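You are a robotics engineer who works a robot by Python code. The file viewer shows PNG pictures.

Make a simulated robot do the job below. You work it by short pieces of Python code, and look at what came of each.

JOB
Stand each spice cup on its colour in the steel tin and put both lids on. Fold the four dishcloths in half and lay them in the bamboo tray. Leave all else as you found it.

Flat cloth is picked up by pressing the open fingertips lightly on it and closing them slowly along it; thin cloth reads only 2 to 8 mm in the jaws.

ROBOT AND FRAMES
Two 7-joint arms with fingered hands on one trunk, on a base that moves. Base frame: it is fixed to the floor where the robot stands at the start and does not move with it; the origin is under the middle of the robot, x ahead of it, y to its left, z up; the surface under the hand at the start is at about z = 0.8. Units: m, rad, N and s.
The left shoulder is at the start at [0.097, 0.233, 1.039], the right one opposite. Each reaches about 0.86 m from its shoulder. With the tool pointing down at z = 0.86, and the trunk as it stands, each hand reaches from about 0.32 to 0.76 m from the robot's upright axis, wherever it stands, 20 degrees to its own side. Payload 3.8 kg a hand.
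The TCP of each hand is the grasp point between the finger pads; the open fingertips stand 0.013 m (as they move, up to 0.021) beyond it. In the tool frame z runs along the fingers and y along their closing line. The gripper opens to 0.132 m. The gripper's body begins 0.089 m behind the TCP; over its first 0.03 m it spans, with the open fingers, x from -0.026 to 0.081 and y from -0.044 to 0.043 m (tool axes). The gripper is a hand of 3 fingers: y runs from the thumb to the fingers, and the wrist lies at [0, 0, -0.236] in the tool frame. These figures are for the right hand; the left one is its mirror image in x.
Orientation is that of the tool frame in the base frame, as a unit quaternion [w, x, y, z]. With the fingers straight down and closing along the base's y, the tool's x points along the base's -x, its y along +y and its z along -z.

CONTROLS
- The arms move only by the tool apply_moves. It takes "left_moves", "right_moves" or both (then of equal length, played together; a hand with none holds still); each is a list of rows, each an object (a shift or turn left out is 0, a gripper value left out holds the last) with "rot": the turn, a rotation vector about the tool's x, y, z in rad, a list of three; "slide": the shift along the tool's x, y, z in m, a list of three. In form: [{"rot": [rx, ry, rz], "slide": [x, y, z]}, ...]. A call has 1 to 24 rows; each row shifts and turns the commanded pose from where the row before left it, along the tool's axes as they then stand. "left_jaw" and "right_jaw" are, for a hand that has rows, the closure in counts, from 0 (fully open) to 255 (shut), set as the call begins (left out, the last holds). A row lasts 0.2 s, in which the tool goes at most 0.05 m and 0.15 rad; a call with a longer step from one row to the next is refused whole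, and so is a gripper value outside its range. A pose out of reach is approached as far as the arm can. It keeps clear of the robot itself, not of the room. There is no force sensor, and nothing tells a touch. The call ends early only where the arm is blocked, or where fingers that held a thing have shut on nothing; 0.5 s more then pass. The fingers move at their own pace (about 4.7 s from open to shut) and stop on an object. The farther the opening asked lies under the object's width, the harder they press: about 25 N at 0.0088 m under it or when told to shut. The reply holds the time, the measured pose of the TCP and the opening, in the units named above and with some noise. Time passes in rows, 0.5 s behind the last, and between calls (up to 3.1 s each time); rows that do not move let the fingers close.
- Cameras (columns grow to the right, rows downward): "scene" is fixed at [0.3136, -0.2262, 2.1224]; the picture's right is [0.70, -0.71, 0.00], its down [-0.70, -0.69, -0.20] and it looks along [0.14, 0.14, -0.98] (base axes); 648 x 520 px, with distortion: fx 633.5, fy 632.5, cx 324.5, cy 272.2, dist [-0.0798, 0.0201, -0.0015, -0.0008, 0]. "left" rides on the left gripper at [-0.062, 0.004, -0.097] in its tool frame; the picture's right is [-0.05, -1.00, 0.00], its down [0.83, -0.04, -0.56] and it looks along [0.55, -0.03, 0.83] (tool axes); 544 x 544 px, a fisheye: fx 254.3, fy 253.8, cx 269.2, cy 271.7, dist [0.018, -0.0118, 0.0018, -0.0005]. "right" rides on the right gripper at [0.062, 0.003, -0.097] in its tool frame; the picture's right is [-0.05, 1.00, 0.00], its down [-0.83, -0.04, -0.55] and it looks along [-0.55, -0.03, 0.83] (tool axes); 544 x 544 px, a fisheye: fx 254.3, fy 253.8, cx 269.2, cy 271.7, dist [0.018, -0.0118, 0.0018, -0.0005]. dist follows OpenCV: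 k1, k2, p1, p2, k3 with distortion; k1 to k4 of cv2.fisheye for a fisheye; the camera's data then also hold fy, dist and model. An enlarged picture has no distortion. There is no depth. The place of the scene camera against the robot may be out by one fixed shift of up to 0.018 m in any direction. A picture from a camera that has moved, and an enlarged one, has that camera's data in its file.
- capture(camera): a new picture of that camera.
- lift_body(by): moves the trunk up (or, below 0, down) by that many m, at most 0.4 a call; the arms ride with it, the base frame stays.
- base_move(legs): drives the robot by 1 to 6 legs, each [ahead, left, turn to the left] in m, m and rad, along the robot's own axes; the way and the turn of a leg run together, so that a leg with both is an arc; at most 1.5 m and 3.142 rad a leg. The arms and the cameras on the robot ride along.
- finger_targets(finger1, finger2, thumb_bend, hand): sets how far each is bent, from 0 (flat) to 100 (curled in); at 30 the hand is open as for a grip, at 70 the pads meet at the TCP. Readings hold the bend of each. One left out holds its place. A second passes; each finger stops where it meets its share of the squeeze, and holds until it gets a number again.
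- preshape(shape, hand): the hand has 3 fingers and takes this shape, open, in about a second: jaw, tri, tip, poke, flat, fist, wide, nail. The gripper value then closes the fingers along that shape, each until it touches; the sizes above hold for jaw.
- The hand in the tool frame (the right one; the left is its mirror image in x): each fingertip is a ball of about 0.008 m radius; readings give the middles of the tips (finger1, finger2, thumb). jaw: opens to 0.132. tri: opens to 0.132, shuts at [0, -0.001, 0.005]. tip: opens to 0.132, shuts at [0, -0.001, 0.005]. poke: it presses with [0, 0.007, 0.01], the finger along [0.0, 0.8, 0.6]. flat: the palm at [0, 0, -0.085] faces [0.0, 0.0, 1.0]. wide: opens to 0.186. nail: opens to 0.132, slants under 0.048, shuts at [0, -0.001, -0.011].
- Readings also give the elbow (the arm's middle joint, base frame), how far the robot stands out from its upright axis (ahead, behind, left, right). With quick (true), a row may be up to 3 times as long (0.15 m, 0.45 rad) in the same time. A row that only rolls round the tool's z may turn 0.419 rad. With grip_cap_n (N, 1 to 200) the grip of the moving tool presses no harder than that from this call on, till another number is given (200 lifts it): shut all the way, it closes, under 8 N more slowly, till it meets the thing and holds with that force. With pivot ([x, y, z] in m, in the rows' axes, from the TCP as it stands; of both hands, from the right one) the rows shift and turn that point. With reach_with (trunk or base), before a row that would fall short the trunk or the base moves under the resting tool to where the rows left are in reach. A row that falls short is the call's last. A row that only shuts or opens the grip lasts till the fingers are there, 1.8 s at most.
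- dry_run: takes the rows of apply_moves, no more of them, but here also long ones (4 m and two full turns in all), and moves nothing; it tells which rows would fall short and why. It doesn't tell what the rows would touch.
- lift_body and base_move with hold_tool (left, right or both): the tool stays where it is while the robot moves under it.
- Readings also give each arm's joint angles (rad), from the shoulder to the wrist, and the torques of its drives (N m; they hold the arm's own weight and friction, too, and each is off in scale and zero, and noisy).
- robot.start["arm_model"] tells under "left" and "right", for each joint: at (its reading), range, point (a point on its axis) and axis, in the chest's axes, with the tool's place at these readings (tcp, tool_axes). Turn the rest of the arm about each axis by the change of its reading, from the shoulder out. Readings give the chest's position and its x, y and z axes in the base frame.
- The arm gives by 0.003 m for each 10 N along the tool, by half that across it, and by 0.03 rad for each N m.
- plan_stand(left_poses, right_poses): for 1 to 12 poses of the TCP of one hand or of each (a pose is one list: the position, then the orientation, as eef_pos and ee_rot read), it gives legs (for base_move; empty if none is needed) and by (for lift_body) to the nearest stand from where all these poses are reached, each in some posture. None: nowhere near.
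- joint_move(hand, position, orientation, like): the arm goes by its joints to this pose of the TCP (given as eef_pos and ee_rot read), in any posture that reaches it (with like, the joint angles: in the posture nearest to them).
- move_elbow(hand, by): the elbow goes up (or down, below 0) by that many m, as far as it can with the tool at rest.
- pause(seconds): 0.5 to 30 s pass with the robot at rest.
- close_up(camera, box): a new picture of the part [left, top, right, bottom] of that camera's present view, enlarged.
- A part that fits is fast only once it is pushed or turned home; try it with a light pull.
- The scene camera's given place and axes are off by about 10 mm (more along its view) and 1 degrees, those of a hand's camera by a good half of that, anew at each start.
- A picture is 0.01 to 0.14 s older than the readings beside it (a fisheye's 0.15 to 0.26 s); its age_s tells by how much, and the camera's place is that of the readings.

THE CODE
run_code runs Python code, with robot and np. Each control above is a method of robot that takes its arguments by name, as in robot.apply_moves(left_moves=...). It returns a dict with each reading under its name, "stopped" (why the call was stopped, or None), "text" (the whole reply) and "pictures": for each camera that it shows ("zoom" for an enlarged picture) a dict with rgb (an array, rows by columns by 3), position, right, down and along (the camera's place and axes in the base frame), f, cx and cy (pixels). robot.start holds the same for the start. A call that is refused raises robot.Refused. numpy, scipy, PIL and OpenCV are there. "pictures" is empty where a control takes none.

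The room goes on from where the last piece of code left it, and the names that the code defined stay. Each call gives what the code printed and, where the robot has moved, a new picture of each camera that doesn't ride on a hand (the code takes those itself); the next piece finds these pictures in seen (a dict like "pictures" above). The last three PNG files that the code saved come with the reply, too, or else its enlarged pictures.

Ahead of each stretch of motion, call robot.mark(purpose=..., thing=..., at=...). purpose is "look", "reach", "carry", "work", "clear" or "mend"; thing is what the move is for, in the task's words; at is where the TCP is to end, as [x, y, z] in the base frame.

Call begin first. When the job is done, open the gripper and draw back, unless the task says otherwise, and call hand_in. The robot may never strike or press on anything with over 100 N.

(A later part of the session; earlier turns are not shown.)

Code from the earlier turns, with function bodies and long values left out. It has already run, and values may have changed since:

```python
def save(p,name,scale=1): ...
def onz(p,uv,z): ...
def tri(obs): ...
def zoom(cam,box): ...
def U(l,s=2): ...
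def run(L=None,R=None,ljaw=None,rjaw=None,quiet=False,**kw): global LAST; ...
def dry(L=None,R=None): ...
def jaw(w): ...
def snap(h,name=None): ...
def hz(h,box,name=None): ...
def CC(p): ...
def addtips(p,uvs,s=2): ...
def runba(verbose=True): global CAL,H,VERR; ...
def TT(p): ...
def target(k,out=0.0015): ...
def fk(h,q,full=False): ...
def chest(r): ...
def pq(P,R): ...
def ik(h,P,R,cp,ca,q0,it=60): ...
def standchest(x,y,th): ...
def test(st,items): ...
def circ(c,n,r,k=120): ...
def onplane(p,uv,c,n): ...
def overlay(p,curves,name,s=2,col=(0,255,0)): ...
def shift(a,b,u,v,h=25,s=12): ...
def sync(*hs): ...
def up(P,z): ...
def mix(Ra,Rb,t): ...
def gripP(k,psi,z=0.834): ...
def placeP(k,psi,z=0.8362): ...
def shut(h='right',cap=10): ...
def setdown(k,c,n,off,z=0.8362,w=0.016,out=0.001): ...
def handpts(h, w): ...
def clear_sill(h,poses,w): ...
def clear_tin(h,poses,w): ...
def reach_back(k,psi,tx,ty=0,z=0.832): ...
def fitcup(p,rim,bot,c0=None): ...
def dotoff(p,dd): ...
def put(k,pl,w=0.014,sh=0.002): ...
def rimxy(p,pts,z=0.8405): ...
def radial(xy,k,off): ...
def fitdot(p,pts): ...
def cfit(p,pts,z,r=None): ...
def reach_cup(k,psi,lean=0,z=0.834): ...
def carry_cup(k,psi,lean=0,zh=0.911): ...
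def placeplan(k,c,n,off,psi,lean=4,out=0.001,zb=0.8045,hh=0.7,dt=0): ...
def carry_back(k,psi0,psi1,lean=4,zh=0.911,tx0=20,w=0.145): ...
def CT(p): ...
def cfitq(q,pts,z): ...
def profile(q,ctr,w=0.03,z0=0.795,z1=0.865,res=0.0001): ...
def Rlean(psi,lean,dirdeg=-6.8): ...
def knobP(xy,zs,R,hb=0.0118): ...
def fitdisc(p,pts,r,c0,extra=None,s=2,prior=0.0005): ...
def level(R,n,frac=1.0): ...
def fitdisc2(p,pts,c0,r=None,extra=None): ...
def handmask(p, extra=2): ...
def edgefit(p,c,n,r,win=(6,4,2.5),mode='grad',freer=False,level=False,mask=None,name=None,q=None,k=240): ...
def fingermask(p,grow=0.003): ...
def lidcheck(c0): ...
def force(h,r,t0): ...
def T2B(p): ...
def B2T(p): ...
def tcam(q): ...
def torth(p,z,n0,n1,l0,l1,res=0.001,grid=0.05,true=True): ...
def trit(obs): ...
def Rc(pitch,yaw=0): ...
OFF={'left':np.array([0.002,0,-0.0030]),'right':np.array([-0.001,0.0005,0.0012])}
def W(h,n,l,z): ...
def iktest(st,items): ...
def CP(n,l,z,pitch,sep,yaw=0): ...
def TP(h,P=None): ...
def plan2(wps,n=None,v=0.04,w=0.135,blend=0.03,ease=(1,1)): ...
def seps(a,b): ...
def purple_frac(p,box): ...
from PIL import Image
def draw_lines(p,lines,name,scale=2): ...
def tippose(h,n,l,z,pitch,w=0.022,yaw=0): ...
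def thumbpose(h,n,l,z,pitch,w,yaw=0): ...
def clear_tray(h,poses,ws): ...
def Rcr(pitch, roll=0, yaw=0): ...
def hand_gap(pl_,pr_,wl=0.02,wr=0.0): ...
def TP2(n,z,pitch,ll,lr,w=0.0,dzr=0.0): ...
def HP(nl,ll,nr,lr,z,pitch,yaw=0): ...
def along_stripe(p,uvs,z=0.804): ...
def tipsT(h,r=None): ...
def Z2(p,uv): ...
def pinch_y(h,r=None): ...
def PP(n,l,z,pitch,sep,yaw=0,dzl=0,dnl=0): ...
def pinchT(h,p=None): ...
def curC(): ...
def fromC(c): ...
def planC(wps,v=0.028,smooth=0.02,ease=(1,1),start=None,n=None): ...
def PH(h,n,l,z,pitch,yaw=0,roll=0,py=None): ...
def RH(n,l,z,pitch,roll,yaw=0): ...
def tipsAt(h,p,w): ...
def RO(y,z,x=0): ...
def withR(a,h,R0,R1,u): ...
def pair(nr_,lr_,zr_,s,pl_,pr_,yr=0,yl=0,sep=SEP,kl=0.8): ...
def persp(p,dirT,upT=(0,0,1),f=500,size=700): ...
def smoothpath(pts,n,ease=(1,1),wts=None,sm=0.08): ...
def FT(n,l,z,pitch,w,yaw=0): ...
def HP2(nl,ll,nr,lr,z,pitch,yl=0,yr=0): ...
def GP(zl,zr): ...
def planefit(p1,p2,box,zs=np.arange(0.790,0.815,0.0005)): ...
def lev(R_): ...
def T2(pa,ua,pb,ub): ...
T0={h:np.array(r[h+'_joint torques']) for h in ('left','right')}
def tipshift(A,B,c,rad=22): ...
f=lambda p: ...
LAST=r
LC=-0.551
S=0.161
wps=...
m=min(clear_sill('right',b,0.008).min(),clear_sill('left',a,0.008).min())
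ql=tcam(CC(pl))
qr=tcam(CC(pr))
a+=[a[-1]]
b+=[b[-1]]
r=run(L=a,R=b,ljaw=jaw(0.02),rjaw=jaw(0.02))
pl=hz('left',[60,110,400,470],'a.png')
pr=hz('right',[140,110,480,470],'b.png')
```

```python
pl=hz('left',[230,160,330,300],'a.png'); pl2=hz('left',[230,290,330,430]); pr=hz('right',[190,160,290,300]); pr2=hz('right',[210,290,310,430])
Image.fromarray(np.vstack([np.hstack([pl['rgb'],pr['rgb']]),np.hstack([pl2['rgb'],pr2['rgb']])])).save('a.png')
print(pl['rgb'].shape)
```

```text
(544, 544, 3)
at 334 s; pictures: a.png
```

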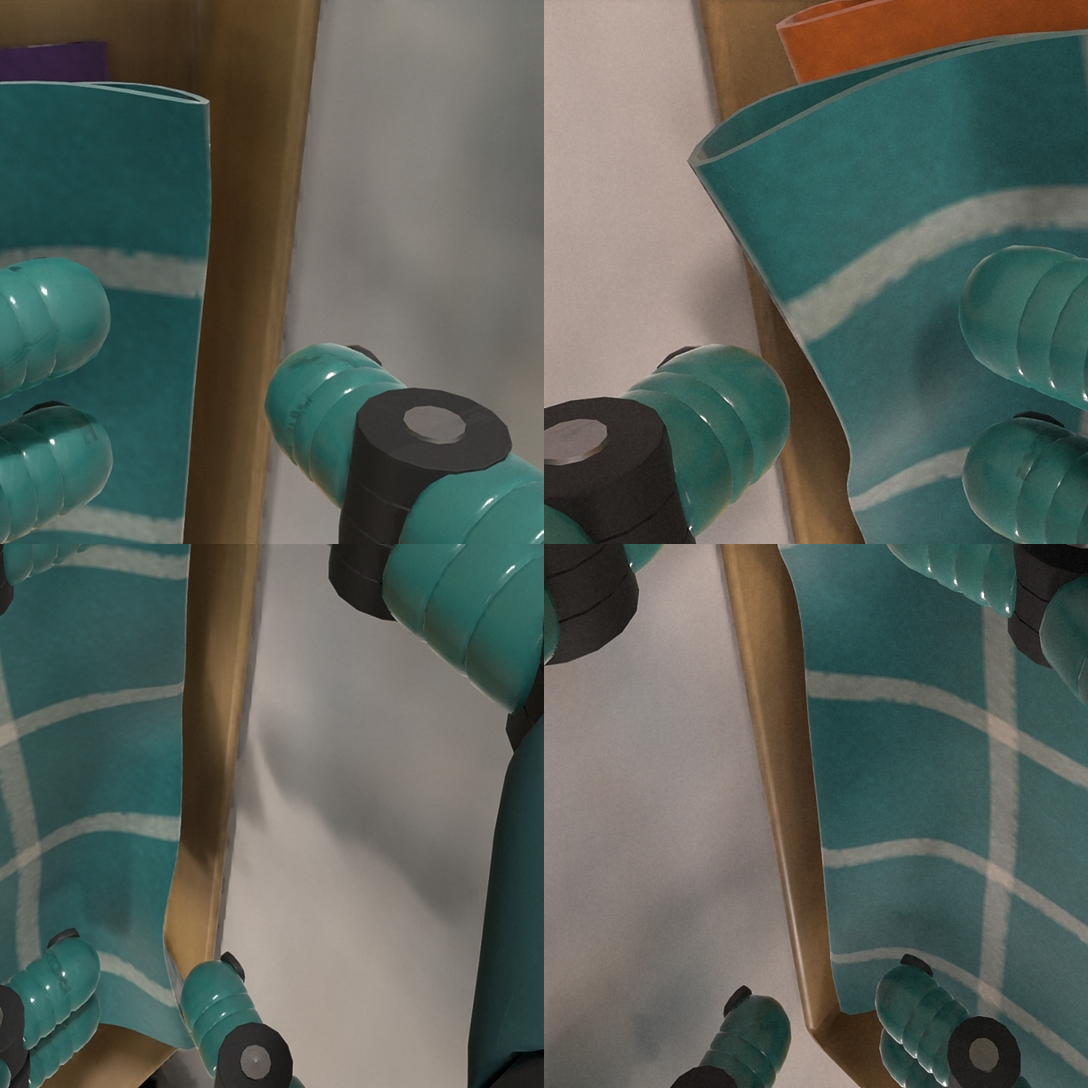

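```python
A,B,C_,D=[tcam(CC(p)) for p in (pl,pr,pl2,pr2)]
P=lambda u: np.array([u],float)
for nm,q1,u1,q2,u2 in [('crease L end',A,[208,103],D,[841-544,1012-544]),('crease x1',A,[203,282],D,[833-544,958-544]),('crease x2',C_,[186,572-544],D,[824-544,858-544]),('crease x3',C_,[184,688-544],D,[807-544,684-544]),('crease x4',C_,[178,832-544],B,[850-544,503]),('crease x5',C_,[172,1000-544],B,[792-544,322]),('crease R end',C_,[190,1048-544],B,[690-544,162]),('far x3',C_,[4,738-544],D,[1003-544,737-544]),('far x4',C_,[28,855-544],B,[1087-544,450])]:
    X,e=tri([(q1,P(u1)),(q2,P(u2))]); print(nm,X.round(4),np.round(e,4))
for h in ('left','right'): print(h,tipsT(h).round(4).tolist())
```

```text
crease L end [ 0.643  -0.4319  0.8421] [0.0015 0.0015]
crease x1 [ 0.6451 -0.4576  0.8405] [0.0015 0.0015]
crease x2 [ 0.6439 -0.5055  0.8397] [0.0017 0.0017]
crease x3 [ 0.6529 -0.5517  0.8304] [0.0016 0.0016]
crease x4 [ 0.6485 -0.5976  0.8364] [0.0022 0.0022]
crease x5 [ 0.6352 -0.6418  0.8523] [0.0024 0.0024]
crease R end [ 0.6377 -0.6625  0.8591] [0.0032 0.0032]
far x3 [ 0.6124 -0.5511  0.8163] [0.0007 0.0007]
far x4 [ 0.6185 -0.6063  0.8115] [0.0022 0.0022]
left [[0.6213, -0.4578, 0.8348], [0.6219, -0.4822, 0.8352], [0.6487, -0.4693, 0.8607]]
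right [[0.6151, -0.6432, 0.8368], [0.6151, -0.6189, 0.8376], [0.6426, -0.631, 0.8618]]
at 334 s; pictures: none, as the robot has not moved
```

```python
for n_,z,p_ in ((0.630,0.838,46),(0.638,0.836,50),(0.640,0.827,50),(0.640,0.827,53),(0.643,0.827,55)):
    A,B=TP2(n_,z,p_,-0.460,-0.648,w=0.02)
    print(n_,z,p_,[(int(clear_sill(h,[P_],0.02)[0]),int(clear_tray(h,[P_],[0.02])[0])) for h,P_ in (('left',A),('right',B))], 'lowest',[round(float(((P_[0]-OFF[h]+handpts(h,0.02)[:,:3]@P_[1].T)[:,2]-handpts(h,0.02)[:,3]).min()),4) for h,P_ in (('left',A),('right',B))])
    print('   max n',[round(float(max(B2T(x)[0]+r_ for x,r_ in zip(P_[0]-OFF[h]+handpts(h,0.02)[:,:3]@P_[1].T,handpts(h,0.02)[:,3]))),4) for h,P_ in (('left',A),('right',B))])
```

```text
0.63 0.838 46 [(14, 47), (11, 47)] lowest [0.83, 0.83]
   max n [0.663, 0.663]
0.638 0.836 50 [(13, 50), (13, 50)] lowest [0.828, 0.828]
   max n [0.6691, 0.6691]
0.64 0.827 50 [(11, 47), (14, 47)] lowest [0.819, 0.819]
   max n [0.6711, 0.6711]
0.64 0.827 53 [(12, 44), (15, 44)] lowest [0.8185, 0.8185]
   max n [0.6697, 0.6697]
0.643 0.827 55 [(10, 42), (13, 42)] lowest [0.8176, 0.8176]
   max n [0.6716, 0.6716]
at 334 s; pictures: none, as the robot has not moved
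```

```python
seq=[(0.625,0.8385,44.5,-0.467,-0.636,0.015),(0.635,0.838,48.5,-0.463,-0.643,0.012),(0.641,0.834,51.5,-0.460,-0.648,0.012),(0.642,0.829,52,-0.460,-0.649,0.012),(0.642,0.8268,52,-0.460,-0.649,0.012)]
PP=[TP2(n_,z,p_,ll,lr,w=w_) for n_,z,p_,ll,lr,w_ in seq]; a=[p[0] for p in PP]; b=[p[1] for p in PP]
cl=[clear_sill(h,p,0.014) for h,p in (('left',a),('right',b))]; print(cl); assert min(c.min() for c in cl)>=10
for h in ('left','right'): T0[h]=np.array(LAST[h+'_joint torques'])
robot.mark(purpose="work",thing="teal dishcloth (smooth its crease flat)",at=list(map(float,a[-1][0])))
r=run(L=a,R=b,ljaw=jaw(0.013),rjaw=jaw(0.013))
for h in ('left','right'): print(h,force(h,r,T0[h]),tipsT(h).round(4).tolist())
pl=hz('left',[60,110,400,470],'a.png'); pr=hz('right',[140,110,480,470],'b.png')
```

```text
[array([17, 18, 15, 14, 14]), array([14, 15, 18, 17, 17])]
5 rows
left pos [ 0.5901 -0.5332  0.8372] err [ 0.      0.0002 -0.0004] rerr [ 0.002  0.001 -0.002] w 0.0132 q [2.255, 0.672, -1.785, 1.593, -2.353, 1.129, 1.756]
right pos [ 0.5647 -0.7206  0.8417] err [ 0.     -0.     -0.0001] rerr [-0.001  0.004 -0.002] w 0.013 q [1.895, 1.196, -1.422, 1.881, 0.651, -1.103, -1.689]
t 335.5 stopped None chest [-0.0517, -0.463, 1.0301]
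left [ 3.  -2.6 -3.2] [[0.6435, -0.4471, 0.8238], [0.6439, -0.4715, 0.8229], [0.6616, -0.4594, 0.8466]]
right [-1.4  0.2 -1. ] [[0.6422, -0.6609, 0.8287], [0.6412, -0.6363, 0.8272], [0.6587, -0.6487, 0.851]]
at 336 s; pictures: scene, a.png, b.png
```

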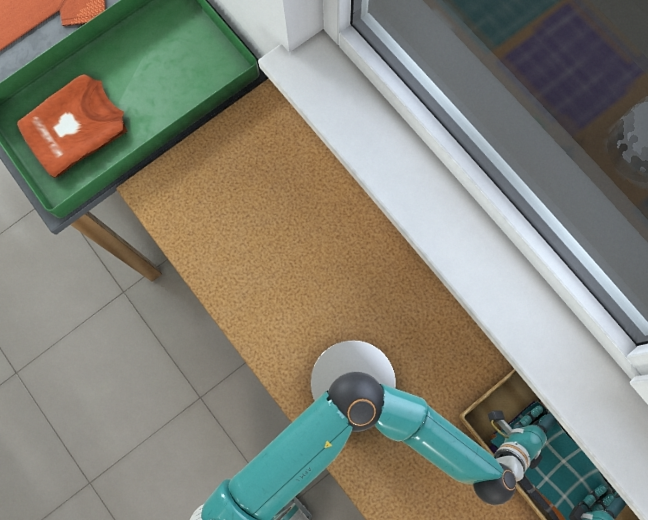

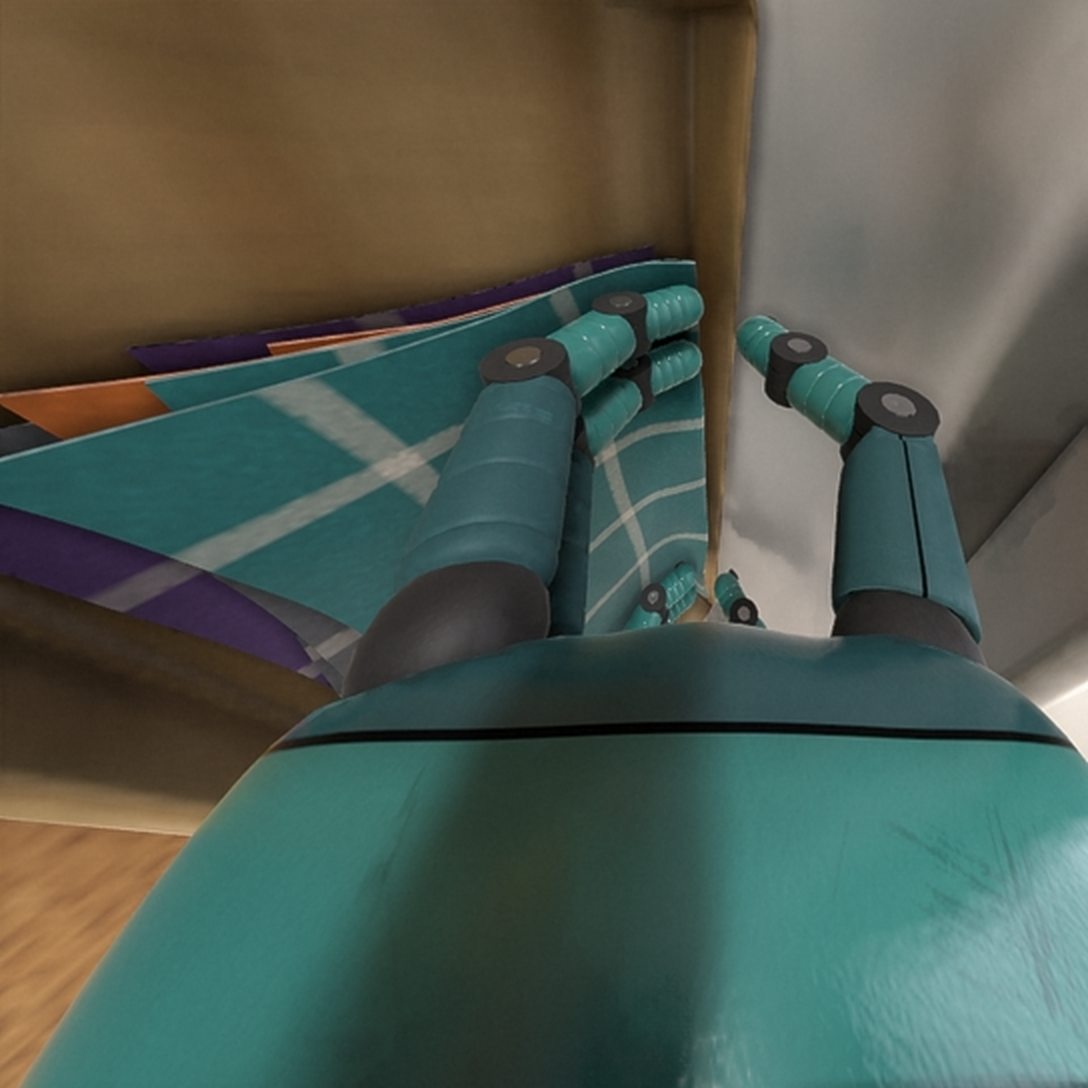

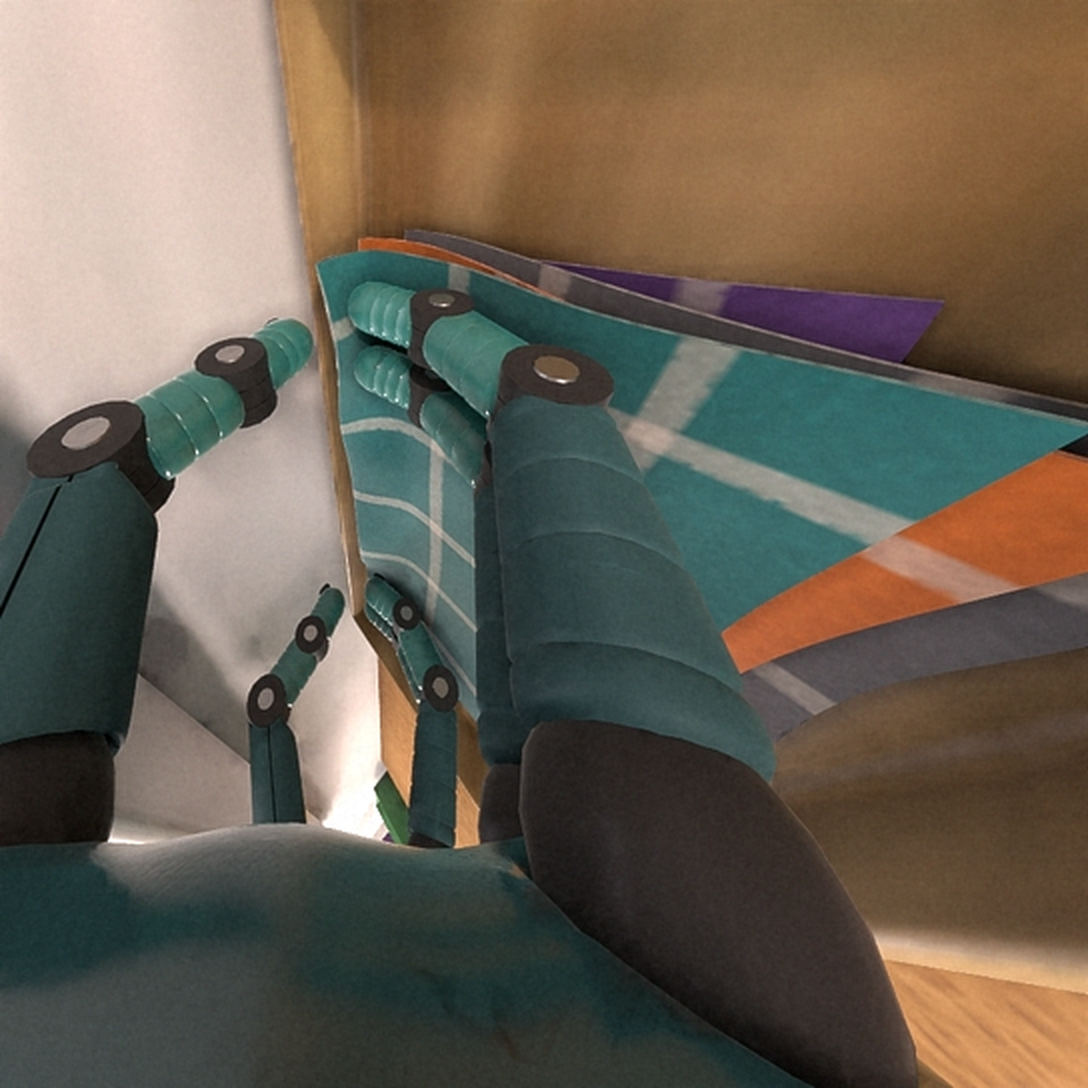

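```python
PY={'left':0,'right':0}; c=curC(); print(c.round(4))
LM=c[1]; S2=c[4]
wps=[(0.637,LM,0.8525,50,S2),(0.60,LM,0.868,42,S2),(0.55,LM,0.897,30,S2),(0.51,LM,0.930,20,S2)]
a,b,C=planC(wps,v=0.026,smooth=0.008)
print(len(a),C[:,:4].round(3)); cl=[clear_sill(h,p,0.014) for h,p in (('left',a),('right',b))]; print(cl,[clear_tray(h,p,[0.014]*len(p)).min() for h,p in (('left',a),('right',b))])
assert min(x.min() for x in cl)>=10
robot.mark(purpose="clear",thing="stack of folded dishcloths in the bamboo tray",at=list(map(float,a[-1][0])))
r=run(L=a,R=b)
pl=hz('left',[140,110,420,400],'a.png'); pr=hz('right',[120,110,400,400],'b.png')
```

```text
[ 0.6471 -0.5545  0.8406 52.      0.189   0.      0.      0.    ]
8 [[ 0.64  -0.554  0.849 50.525]
 [ 0.621 -0.554  0.859 46.513]
 [ 0.598 -0.554  0.869 41.415]
 [ 0.576 -0.554  0.882 36.135]
 [ 0.554 -0.554  0.895 30.855]
 [ 0.534 -0.554  0.911 25.887]
 [ 0.518 -0.554  0.924 21.962]
 [ 0.51  -0.554  0.93  20.   ]]
[array([21, 17, 20, 30, 46, 61, 72, 78]), array([19, 14, 20, 33, 49, 63, 75, 81])] [np.int64(31), np.int64(31)]
8 rows
left pos [ 0.4544 -0.5172  0.9273] err [ 0.0005 -0.      0.0003] rerr [ 0.001 -0.001  0.001] w 0.0134 q [2.449, 0.801, -1.552, 1.682, -1.524, 1.401, 1.403]
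right pos [ 0.4286 -0.704   0.9309] err [ 0.      0.0003 -0.0003] rerr [-0.003  0.003 -0.004] w 0.013 q [2.169, 1.307, -1.276, 1.957, 1.545, -1.518, -1.977]
t 337.7 stopped None chest [-0.0515, -0.463, 1.0302]
at 338 s; pictures: scene, a.png, b.png
```

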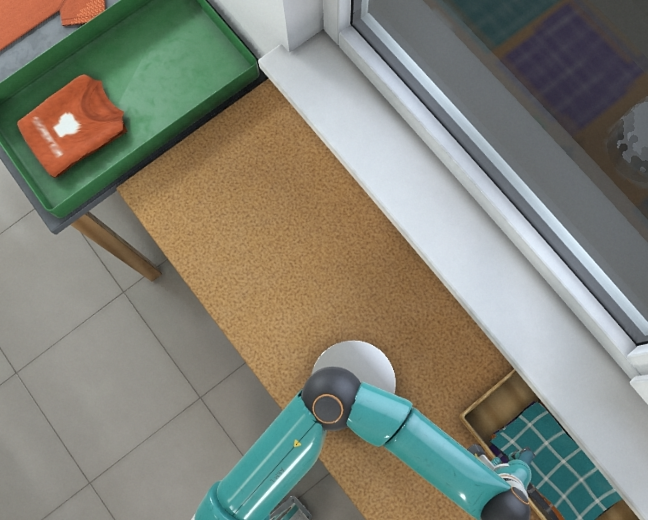

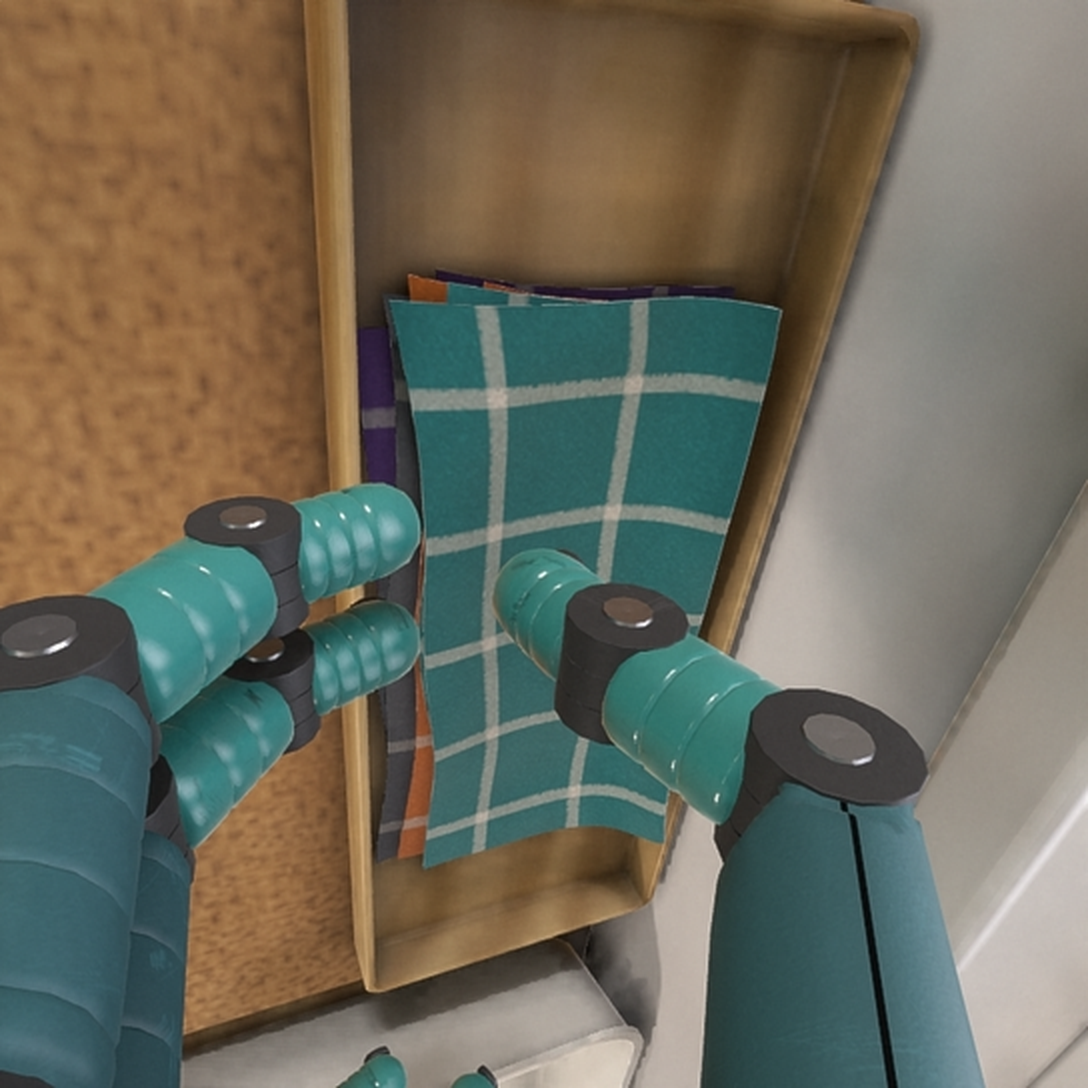

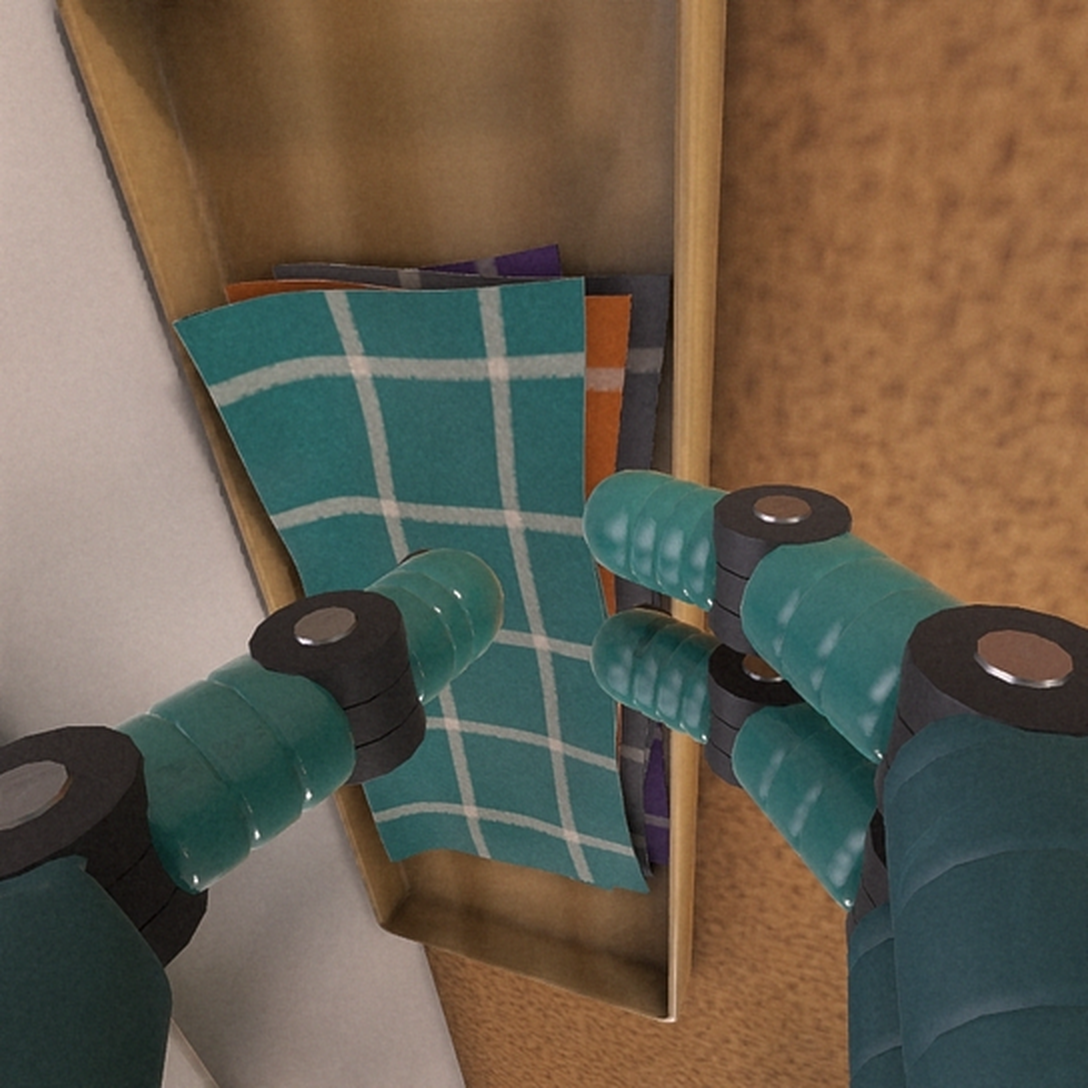

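```python
ql=tcam(CC(pl)); qr=tcam(CC(pr))
for nm,u1,u2 in [('crease L',[782,309],[391,862]),('crease R',[663,844],[174,321]),('hem L',[389,300],[649,891]),('hem R',[423,868],[584,278]),('far x1',[633,384],[472,812]),('near x1',[498,398],[570,838]),('far x5',[573,792],[359,366]),('near x5',[484,817],[499,368]),('crease x1',[765,393],[375,817]),('crease x5',[666,810],[213,397]),('orange hem R',[398,858],[631,295]),('grey hem R',[378,862],[671,276])]:
    X,e=tri([(ql,U([u1])),(qr,U([u2]))]); print(nm,X.round(4),np.round(e,4))
print('teal lower L',onz(ql,U([[448,283]]),0.82).round(3),'orange top/low L',onz(ql,U([[407,274],[484,281]]),0.817).round(3),'purple top/low L',onz(ql,U([[359,327],[436,270]]),0.808).round(3))
pl2=hz('left',[150,150,350,260],'a.png'); pr2=hz('right',[160,150,330,260],'b.png')
```

```text
crease L [ 0.6449 -0.429   0.84  ] [0.0012 0.0012]
crease R [ 0.6548 -0.669   0.8453] [0.0015 0.0015]
hem L [ 0.527  -0.4299  0.8209] [0.0006 0.0006]
hem R [ 0.5419 -0.6753  0.8174] [0.0002 0.0002]
far x1 [ 0.6083 -0.455   0.8217] [0.0005 0.0005]
near x1 [ 0.5601 -0.4567  0.824 ] [0.0001 0.0001]
far x5 [ 0.6176 -0.6503  0.8167] [0.0013 0.0013]
near x5 [ 0.5705 -0.6512  0.8168] [0.0001 0.0001]
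crease x1 [ 0.6493 -0.4552  0.8371] [0.0008 0.0008]
crease x5 [ 0.6527 -0.6469  0.8431] [0.0013 0.0013]
orange hem R [ 0.5311 -0.6703  0.8122] [0.0001 0.0001]
grey hem R [ 0.5219 -0.6742  0.8083] [0.0007 0.0007]
teal lower L [[ 0.544 -0.426  0.82 ]] orange top/low L [[ 0.534 -0.424  0.817]
 [ 0.556 -0.426  0.817]] purple top/low L [[ 0.522 -0.439  0.808]
 [ 0.545 -0.424  0.808]]
at 338 s; pictures: a.png, b.png
```

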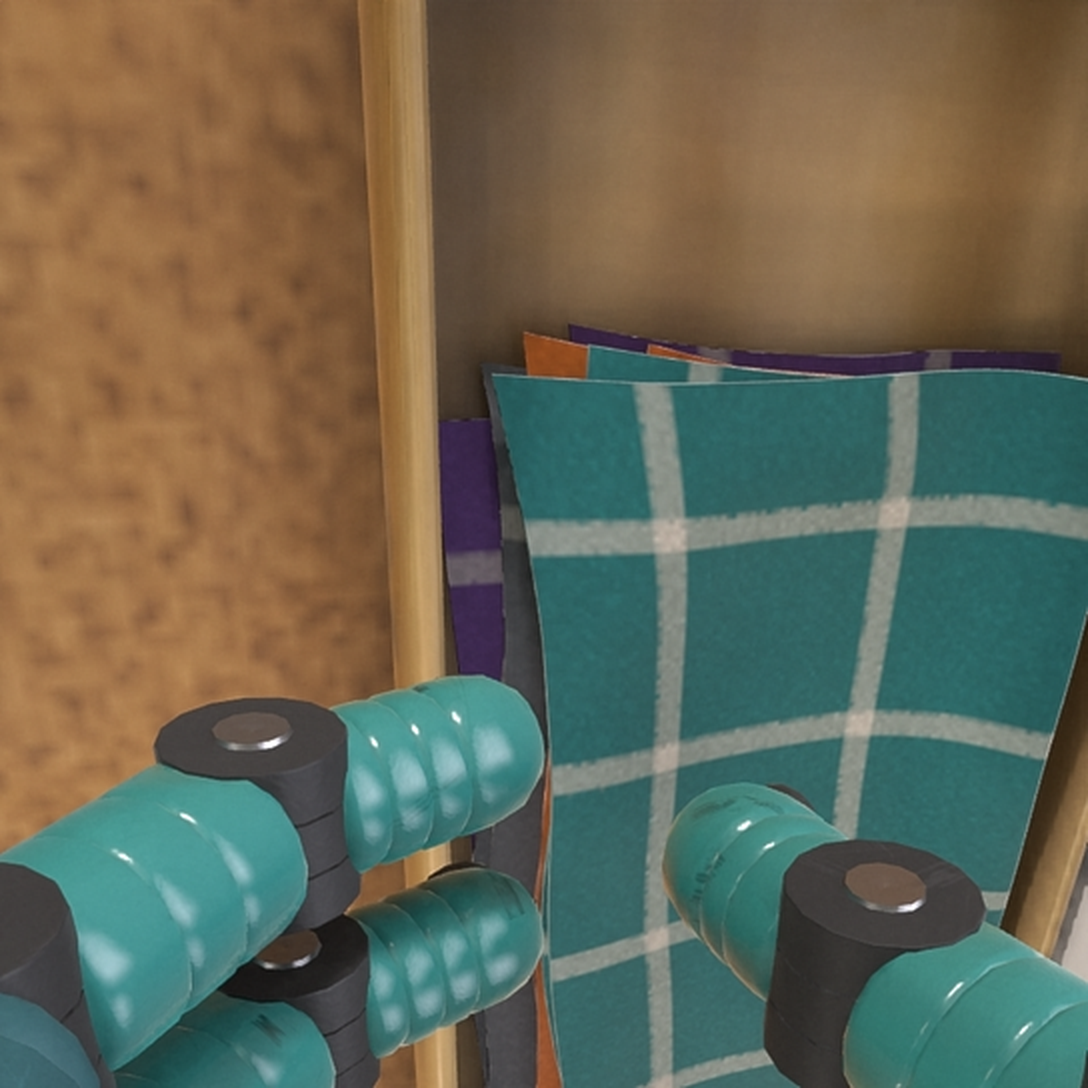

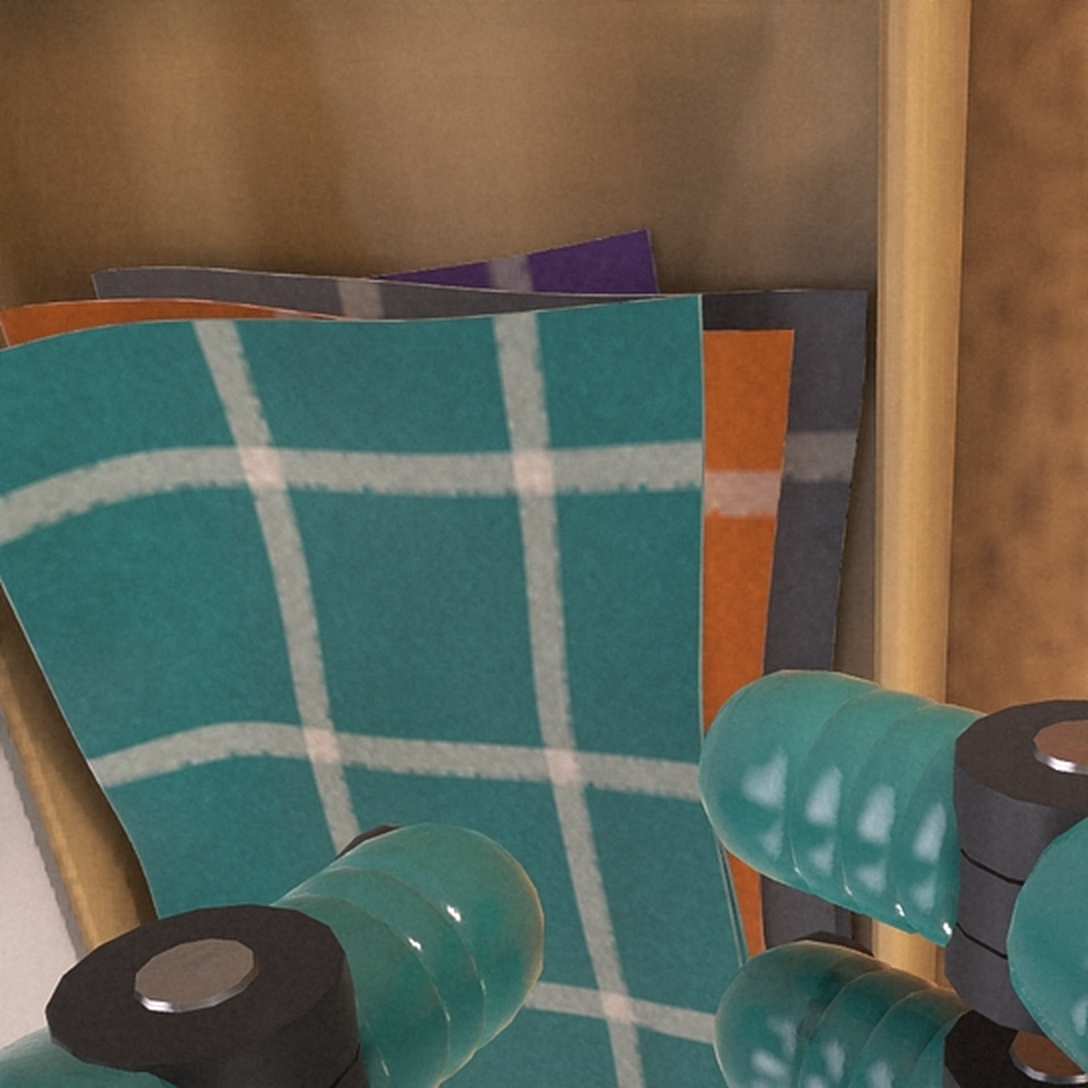

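```python
wps=[(0.43,LM,0.985,10,0.20),(0.35,LM,1.01,3,0.22)]
a,b,C=planC(wps,v=0.016,smooth=0.03)
ws=np.minimum(0.013+0.028*0.2*np.arange(1,len(a)+1)+0.01,0.132)
print(len(a),[min(clear_sill(h,[p],w)[0] for p,w in zip(pp,ws)) for h,pp in (('left',a),('right',b))])
robot.mark(purpose="clear",thing="bamboo tray with the folded dishcloths",at=list(map(float,a[-1][0])))
r=run(L=a,R=b,ljaw=0,rjaw=0)
print(r['left_gripper_width'],r['right_gripper_width'])
pz=zoom('scene',[450,360,648,520]); save(pz,'a.png',2)
pz2=zoom('scene',[290,320,420,440]); save(pz2,'b.png',2)
```

```text
13 [np.int64(82), np.int64(86)]
13 rows
left pos [ 0.2975 -0.4827  1.0065] err [ 0.0006  0.0001 -0.0005] rerr [-0.001 -0.003  0.004] w 0.1315 q [2.594, 0.916, -1.377, 1.895, -1.051, 1.607, 1.553]
right pos [ 0.2678 -0.7009  1.0112] err [-0.0001 -0.0001  0.    ] rerr [ 0.     0.001 -0.002] w 0.1312 q [2.375, 1.463, -1.164, 2.129, 2.101, -1.792, -1.845]
t 340.8 stopped None chest [-0.0515, -0.463, 1.0303]
0.1315 0.1312
at 341 s; pictures: scene, a.png, b.png
```

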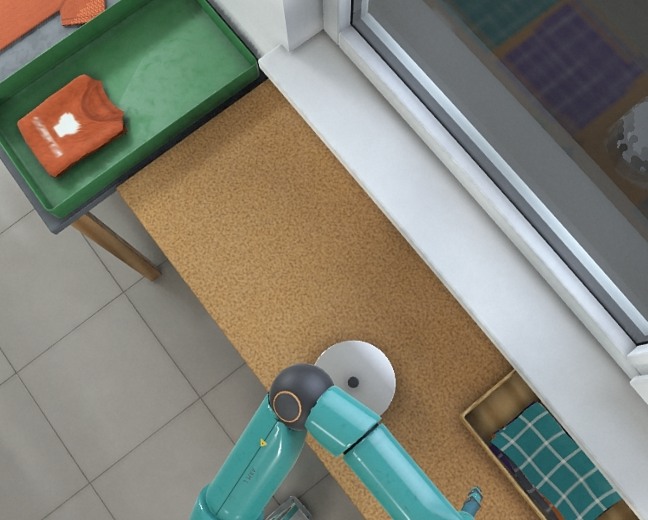

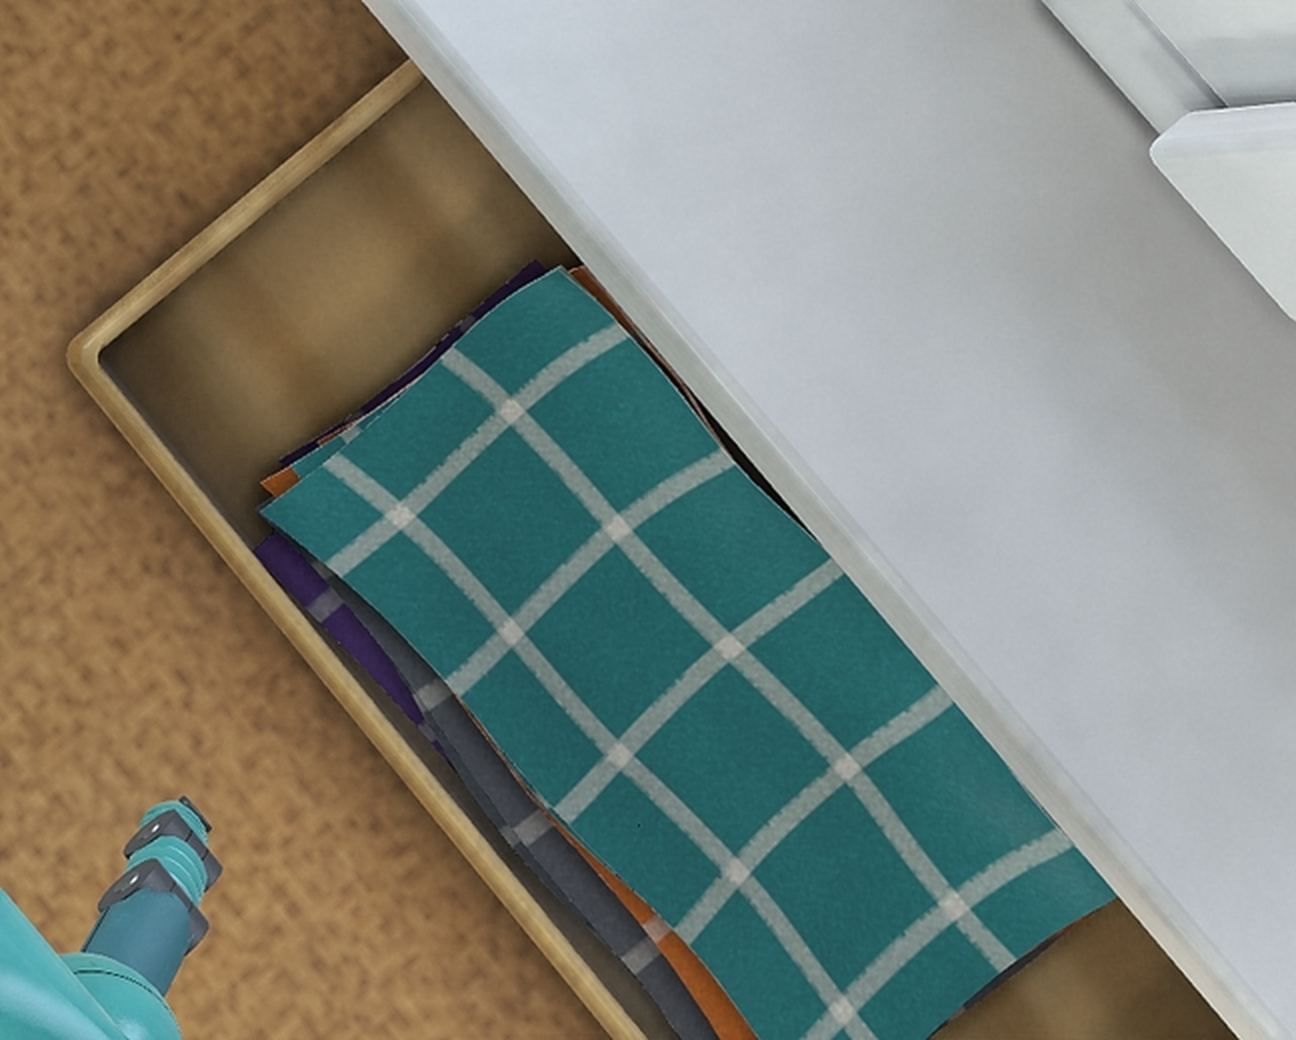

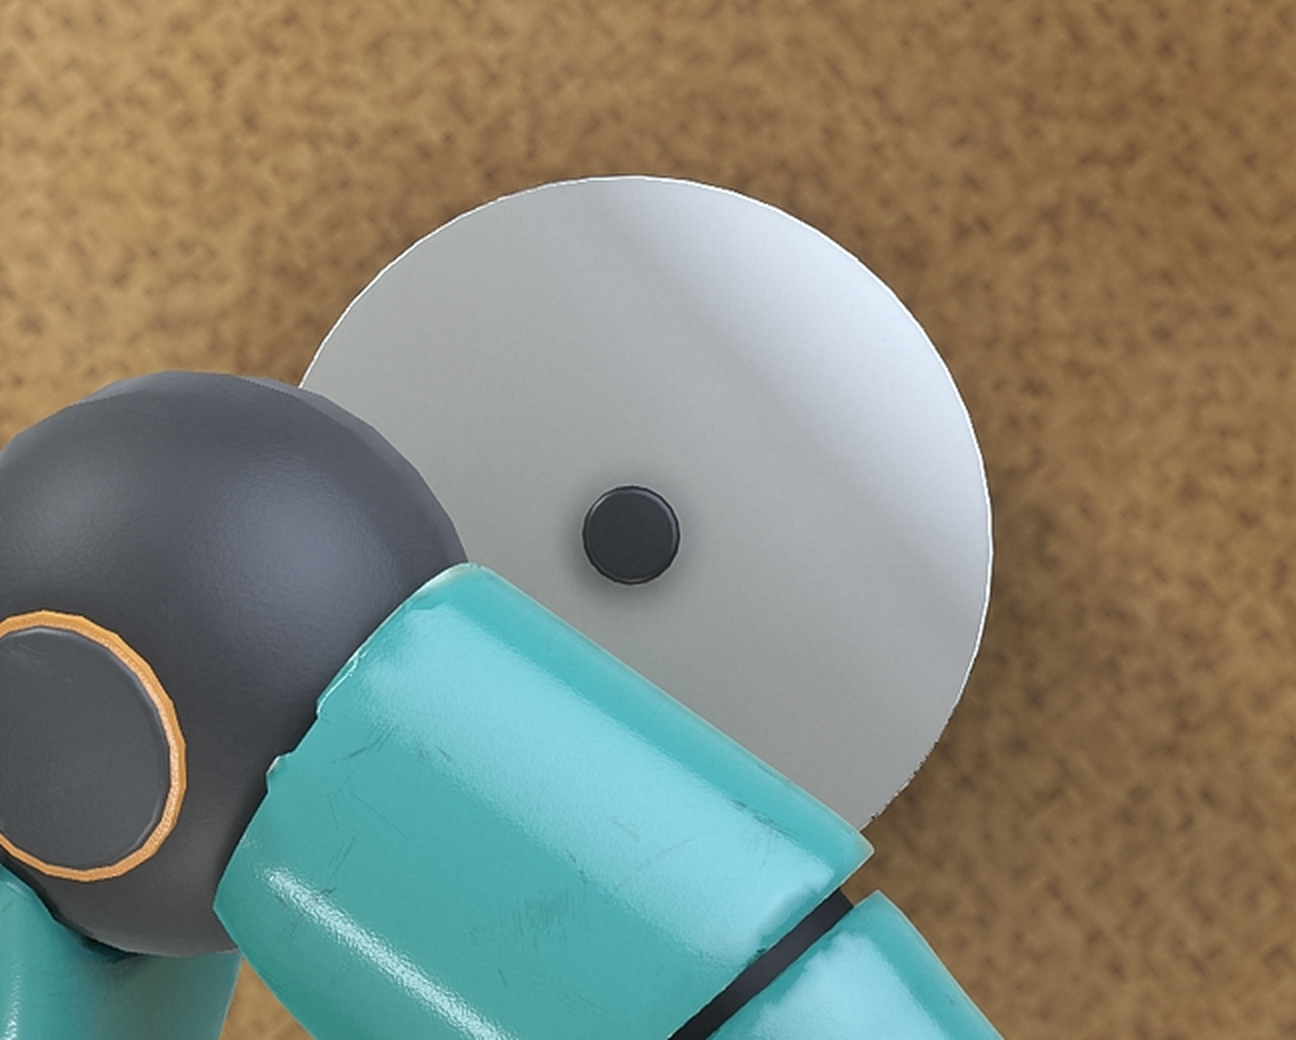

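```python
s0=robot.start['pictures']['scene']['rgb']; s1=robot.capture(camera='scene')['pictures']['scene']['rgb']
Image.fromarray(np.hstack([s0,s1])).save('a.png')
p=snap('left','b.png'); p=snap('right','c.png')
```

```text
at 341 s; pictures: a.png, b.png, c.png
```

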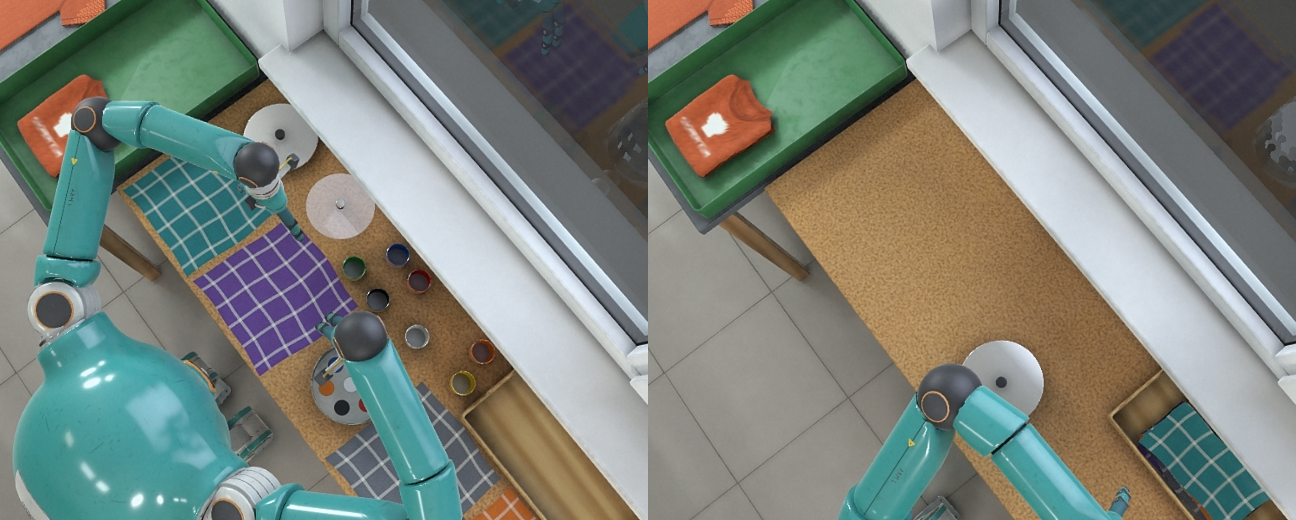

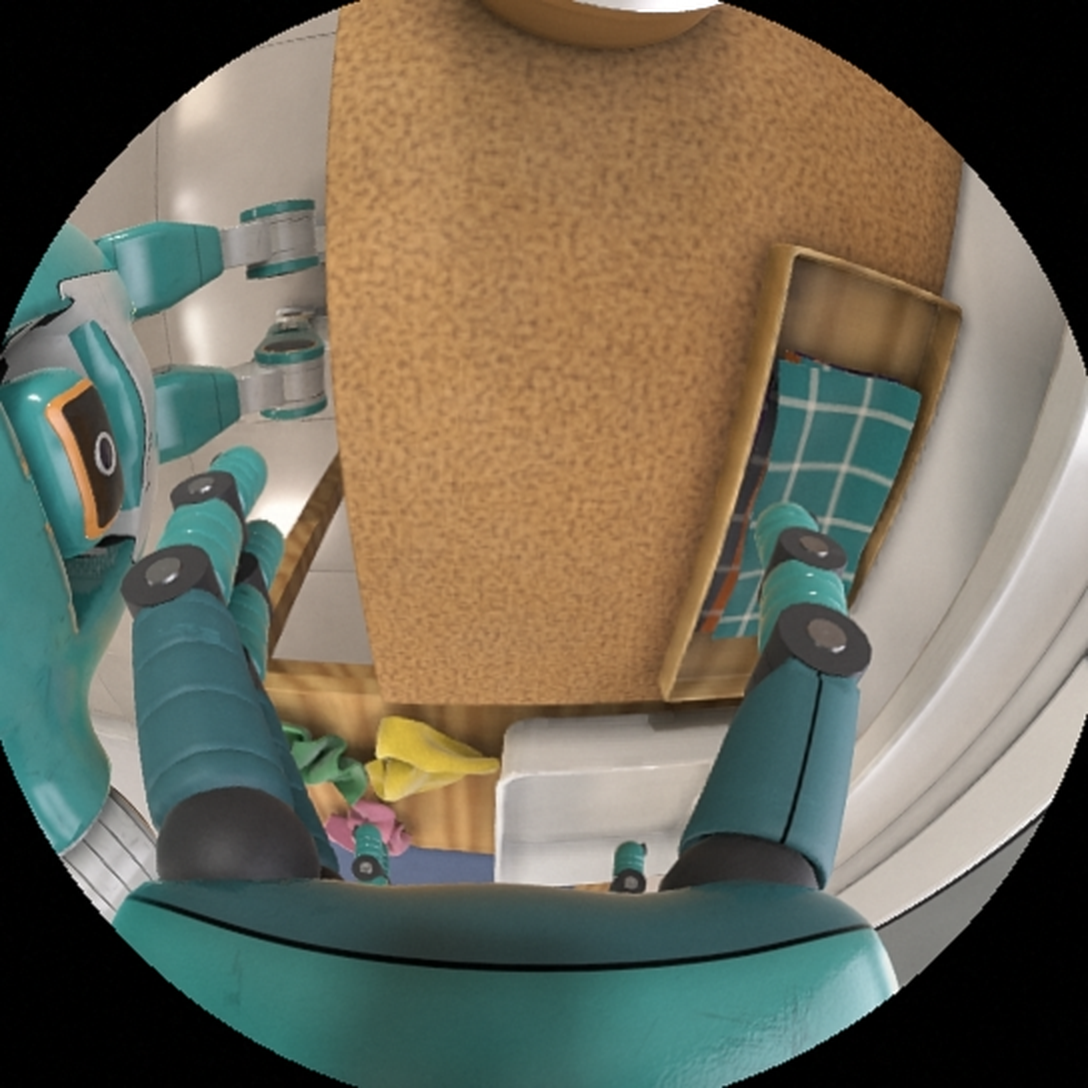

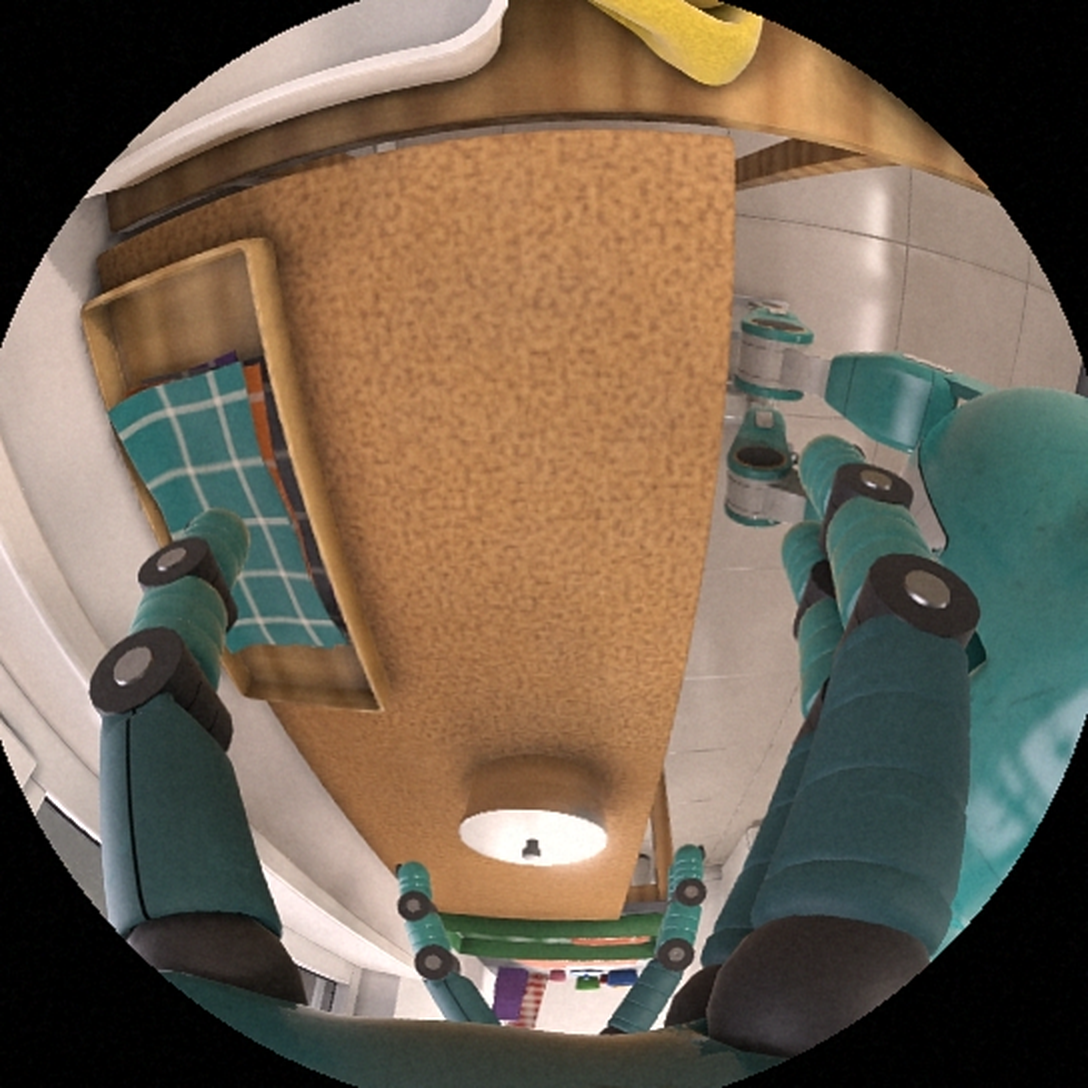

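Request:
hand_in()

```text
Handed in.
```

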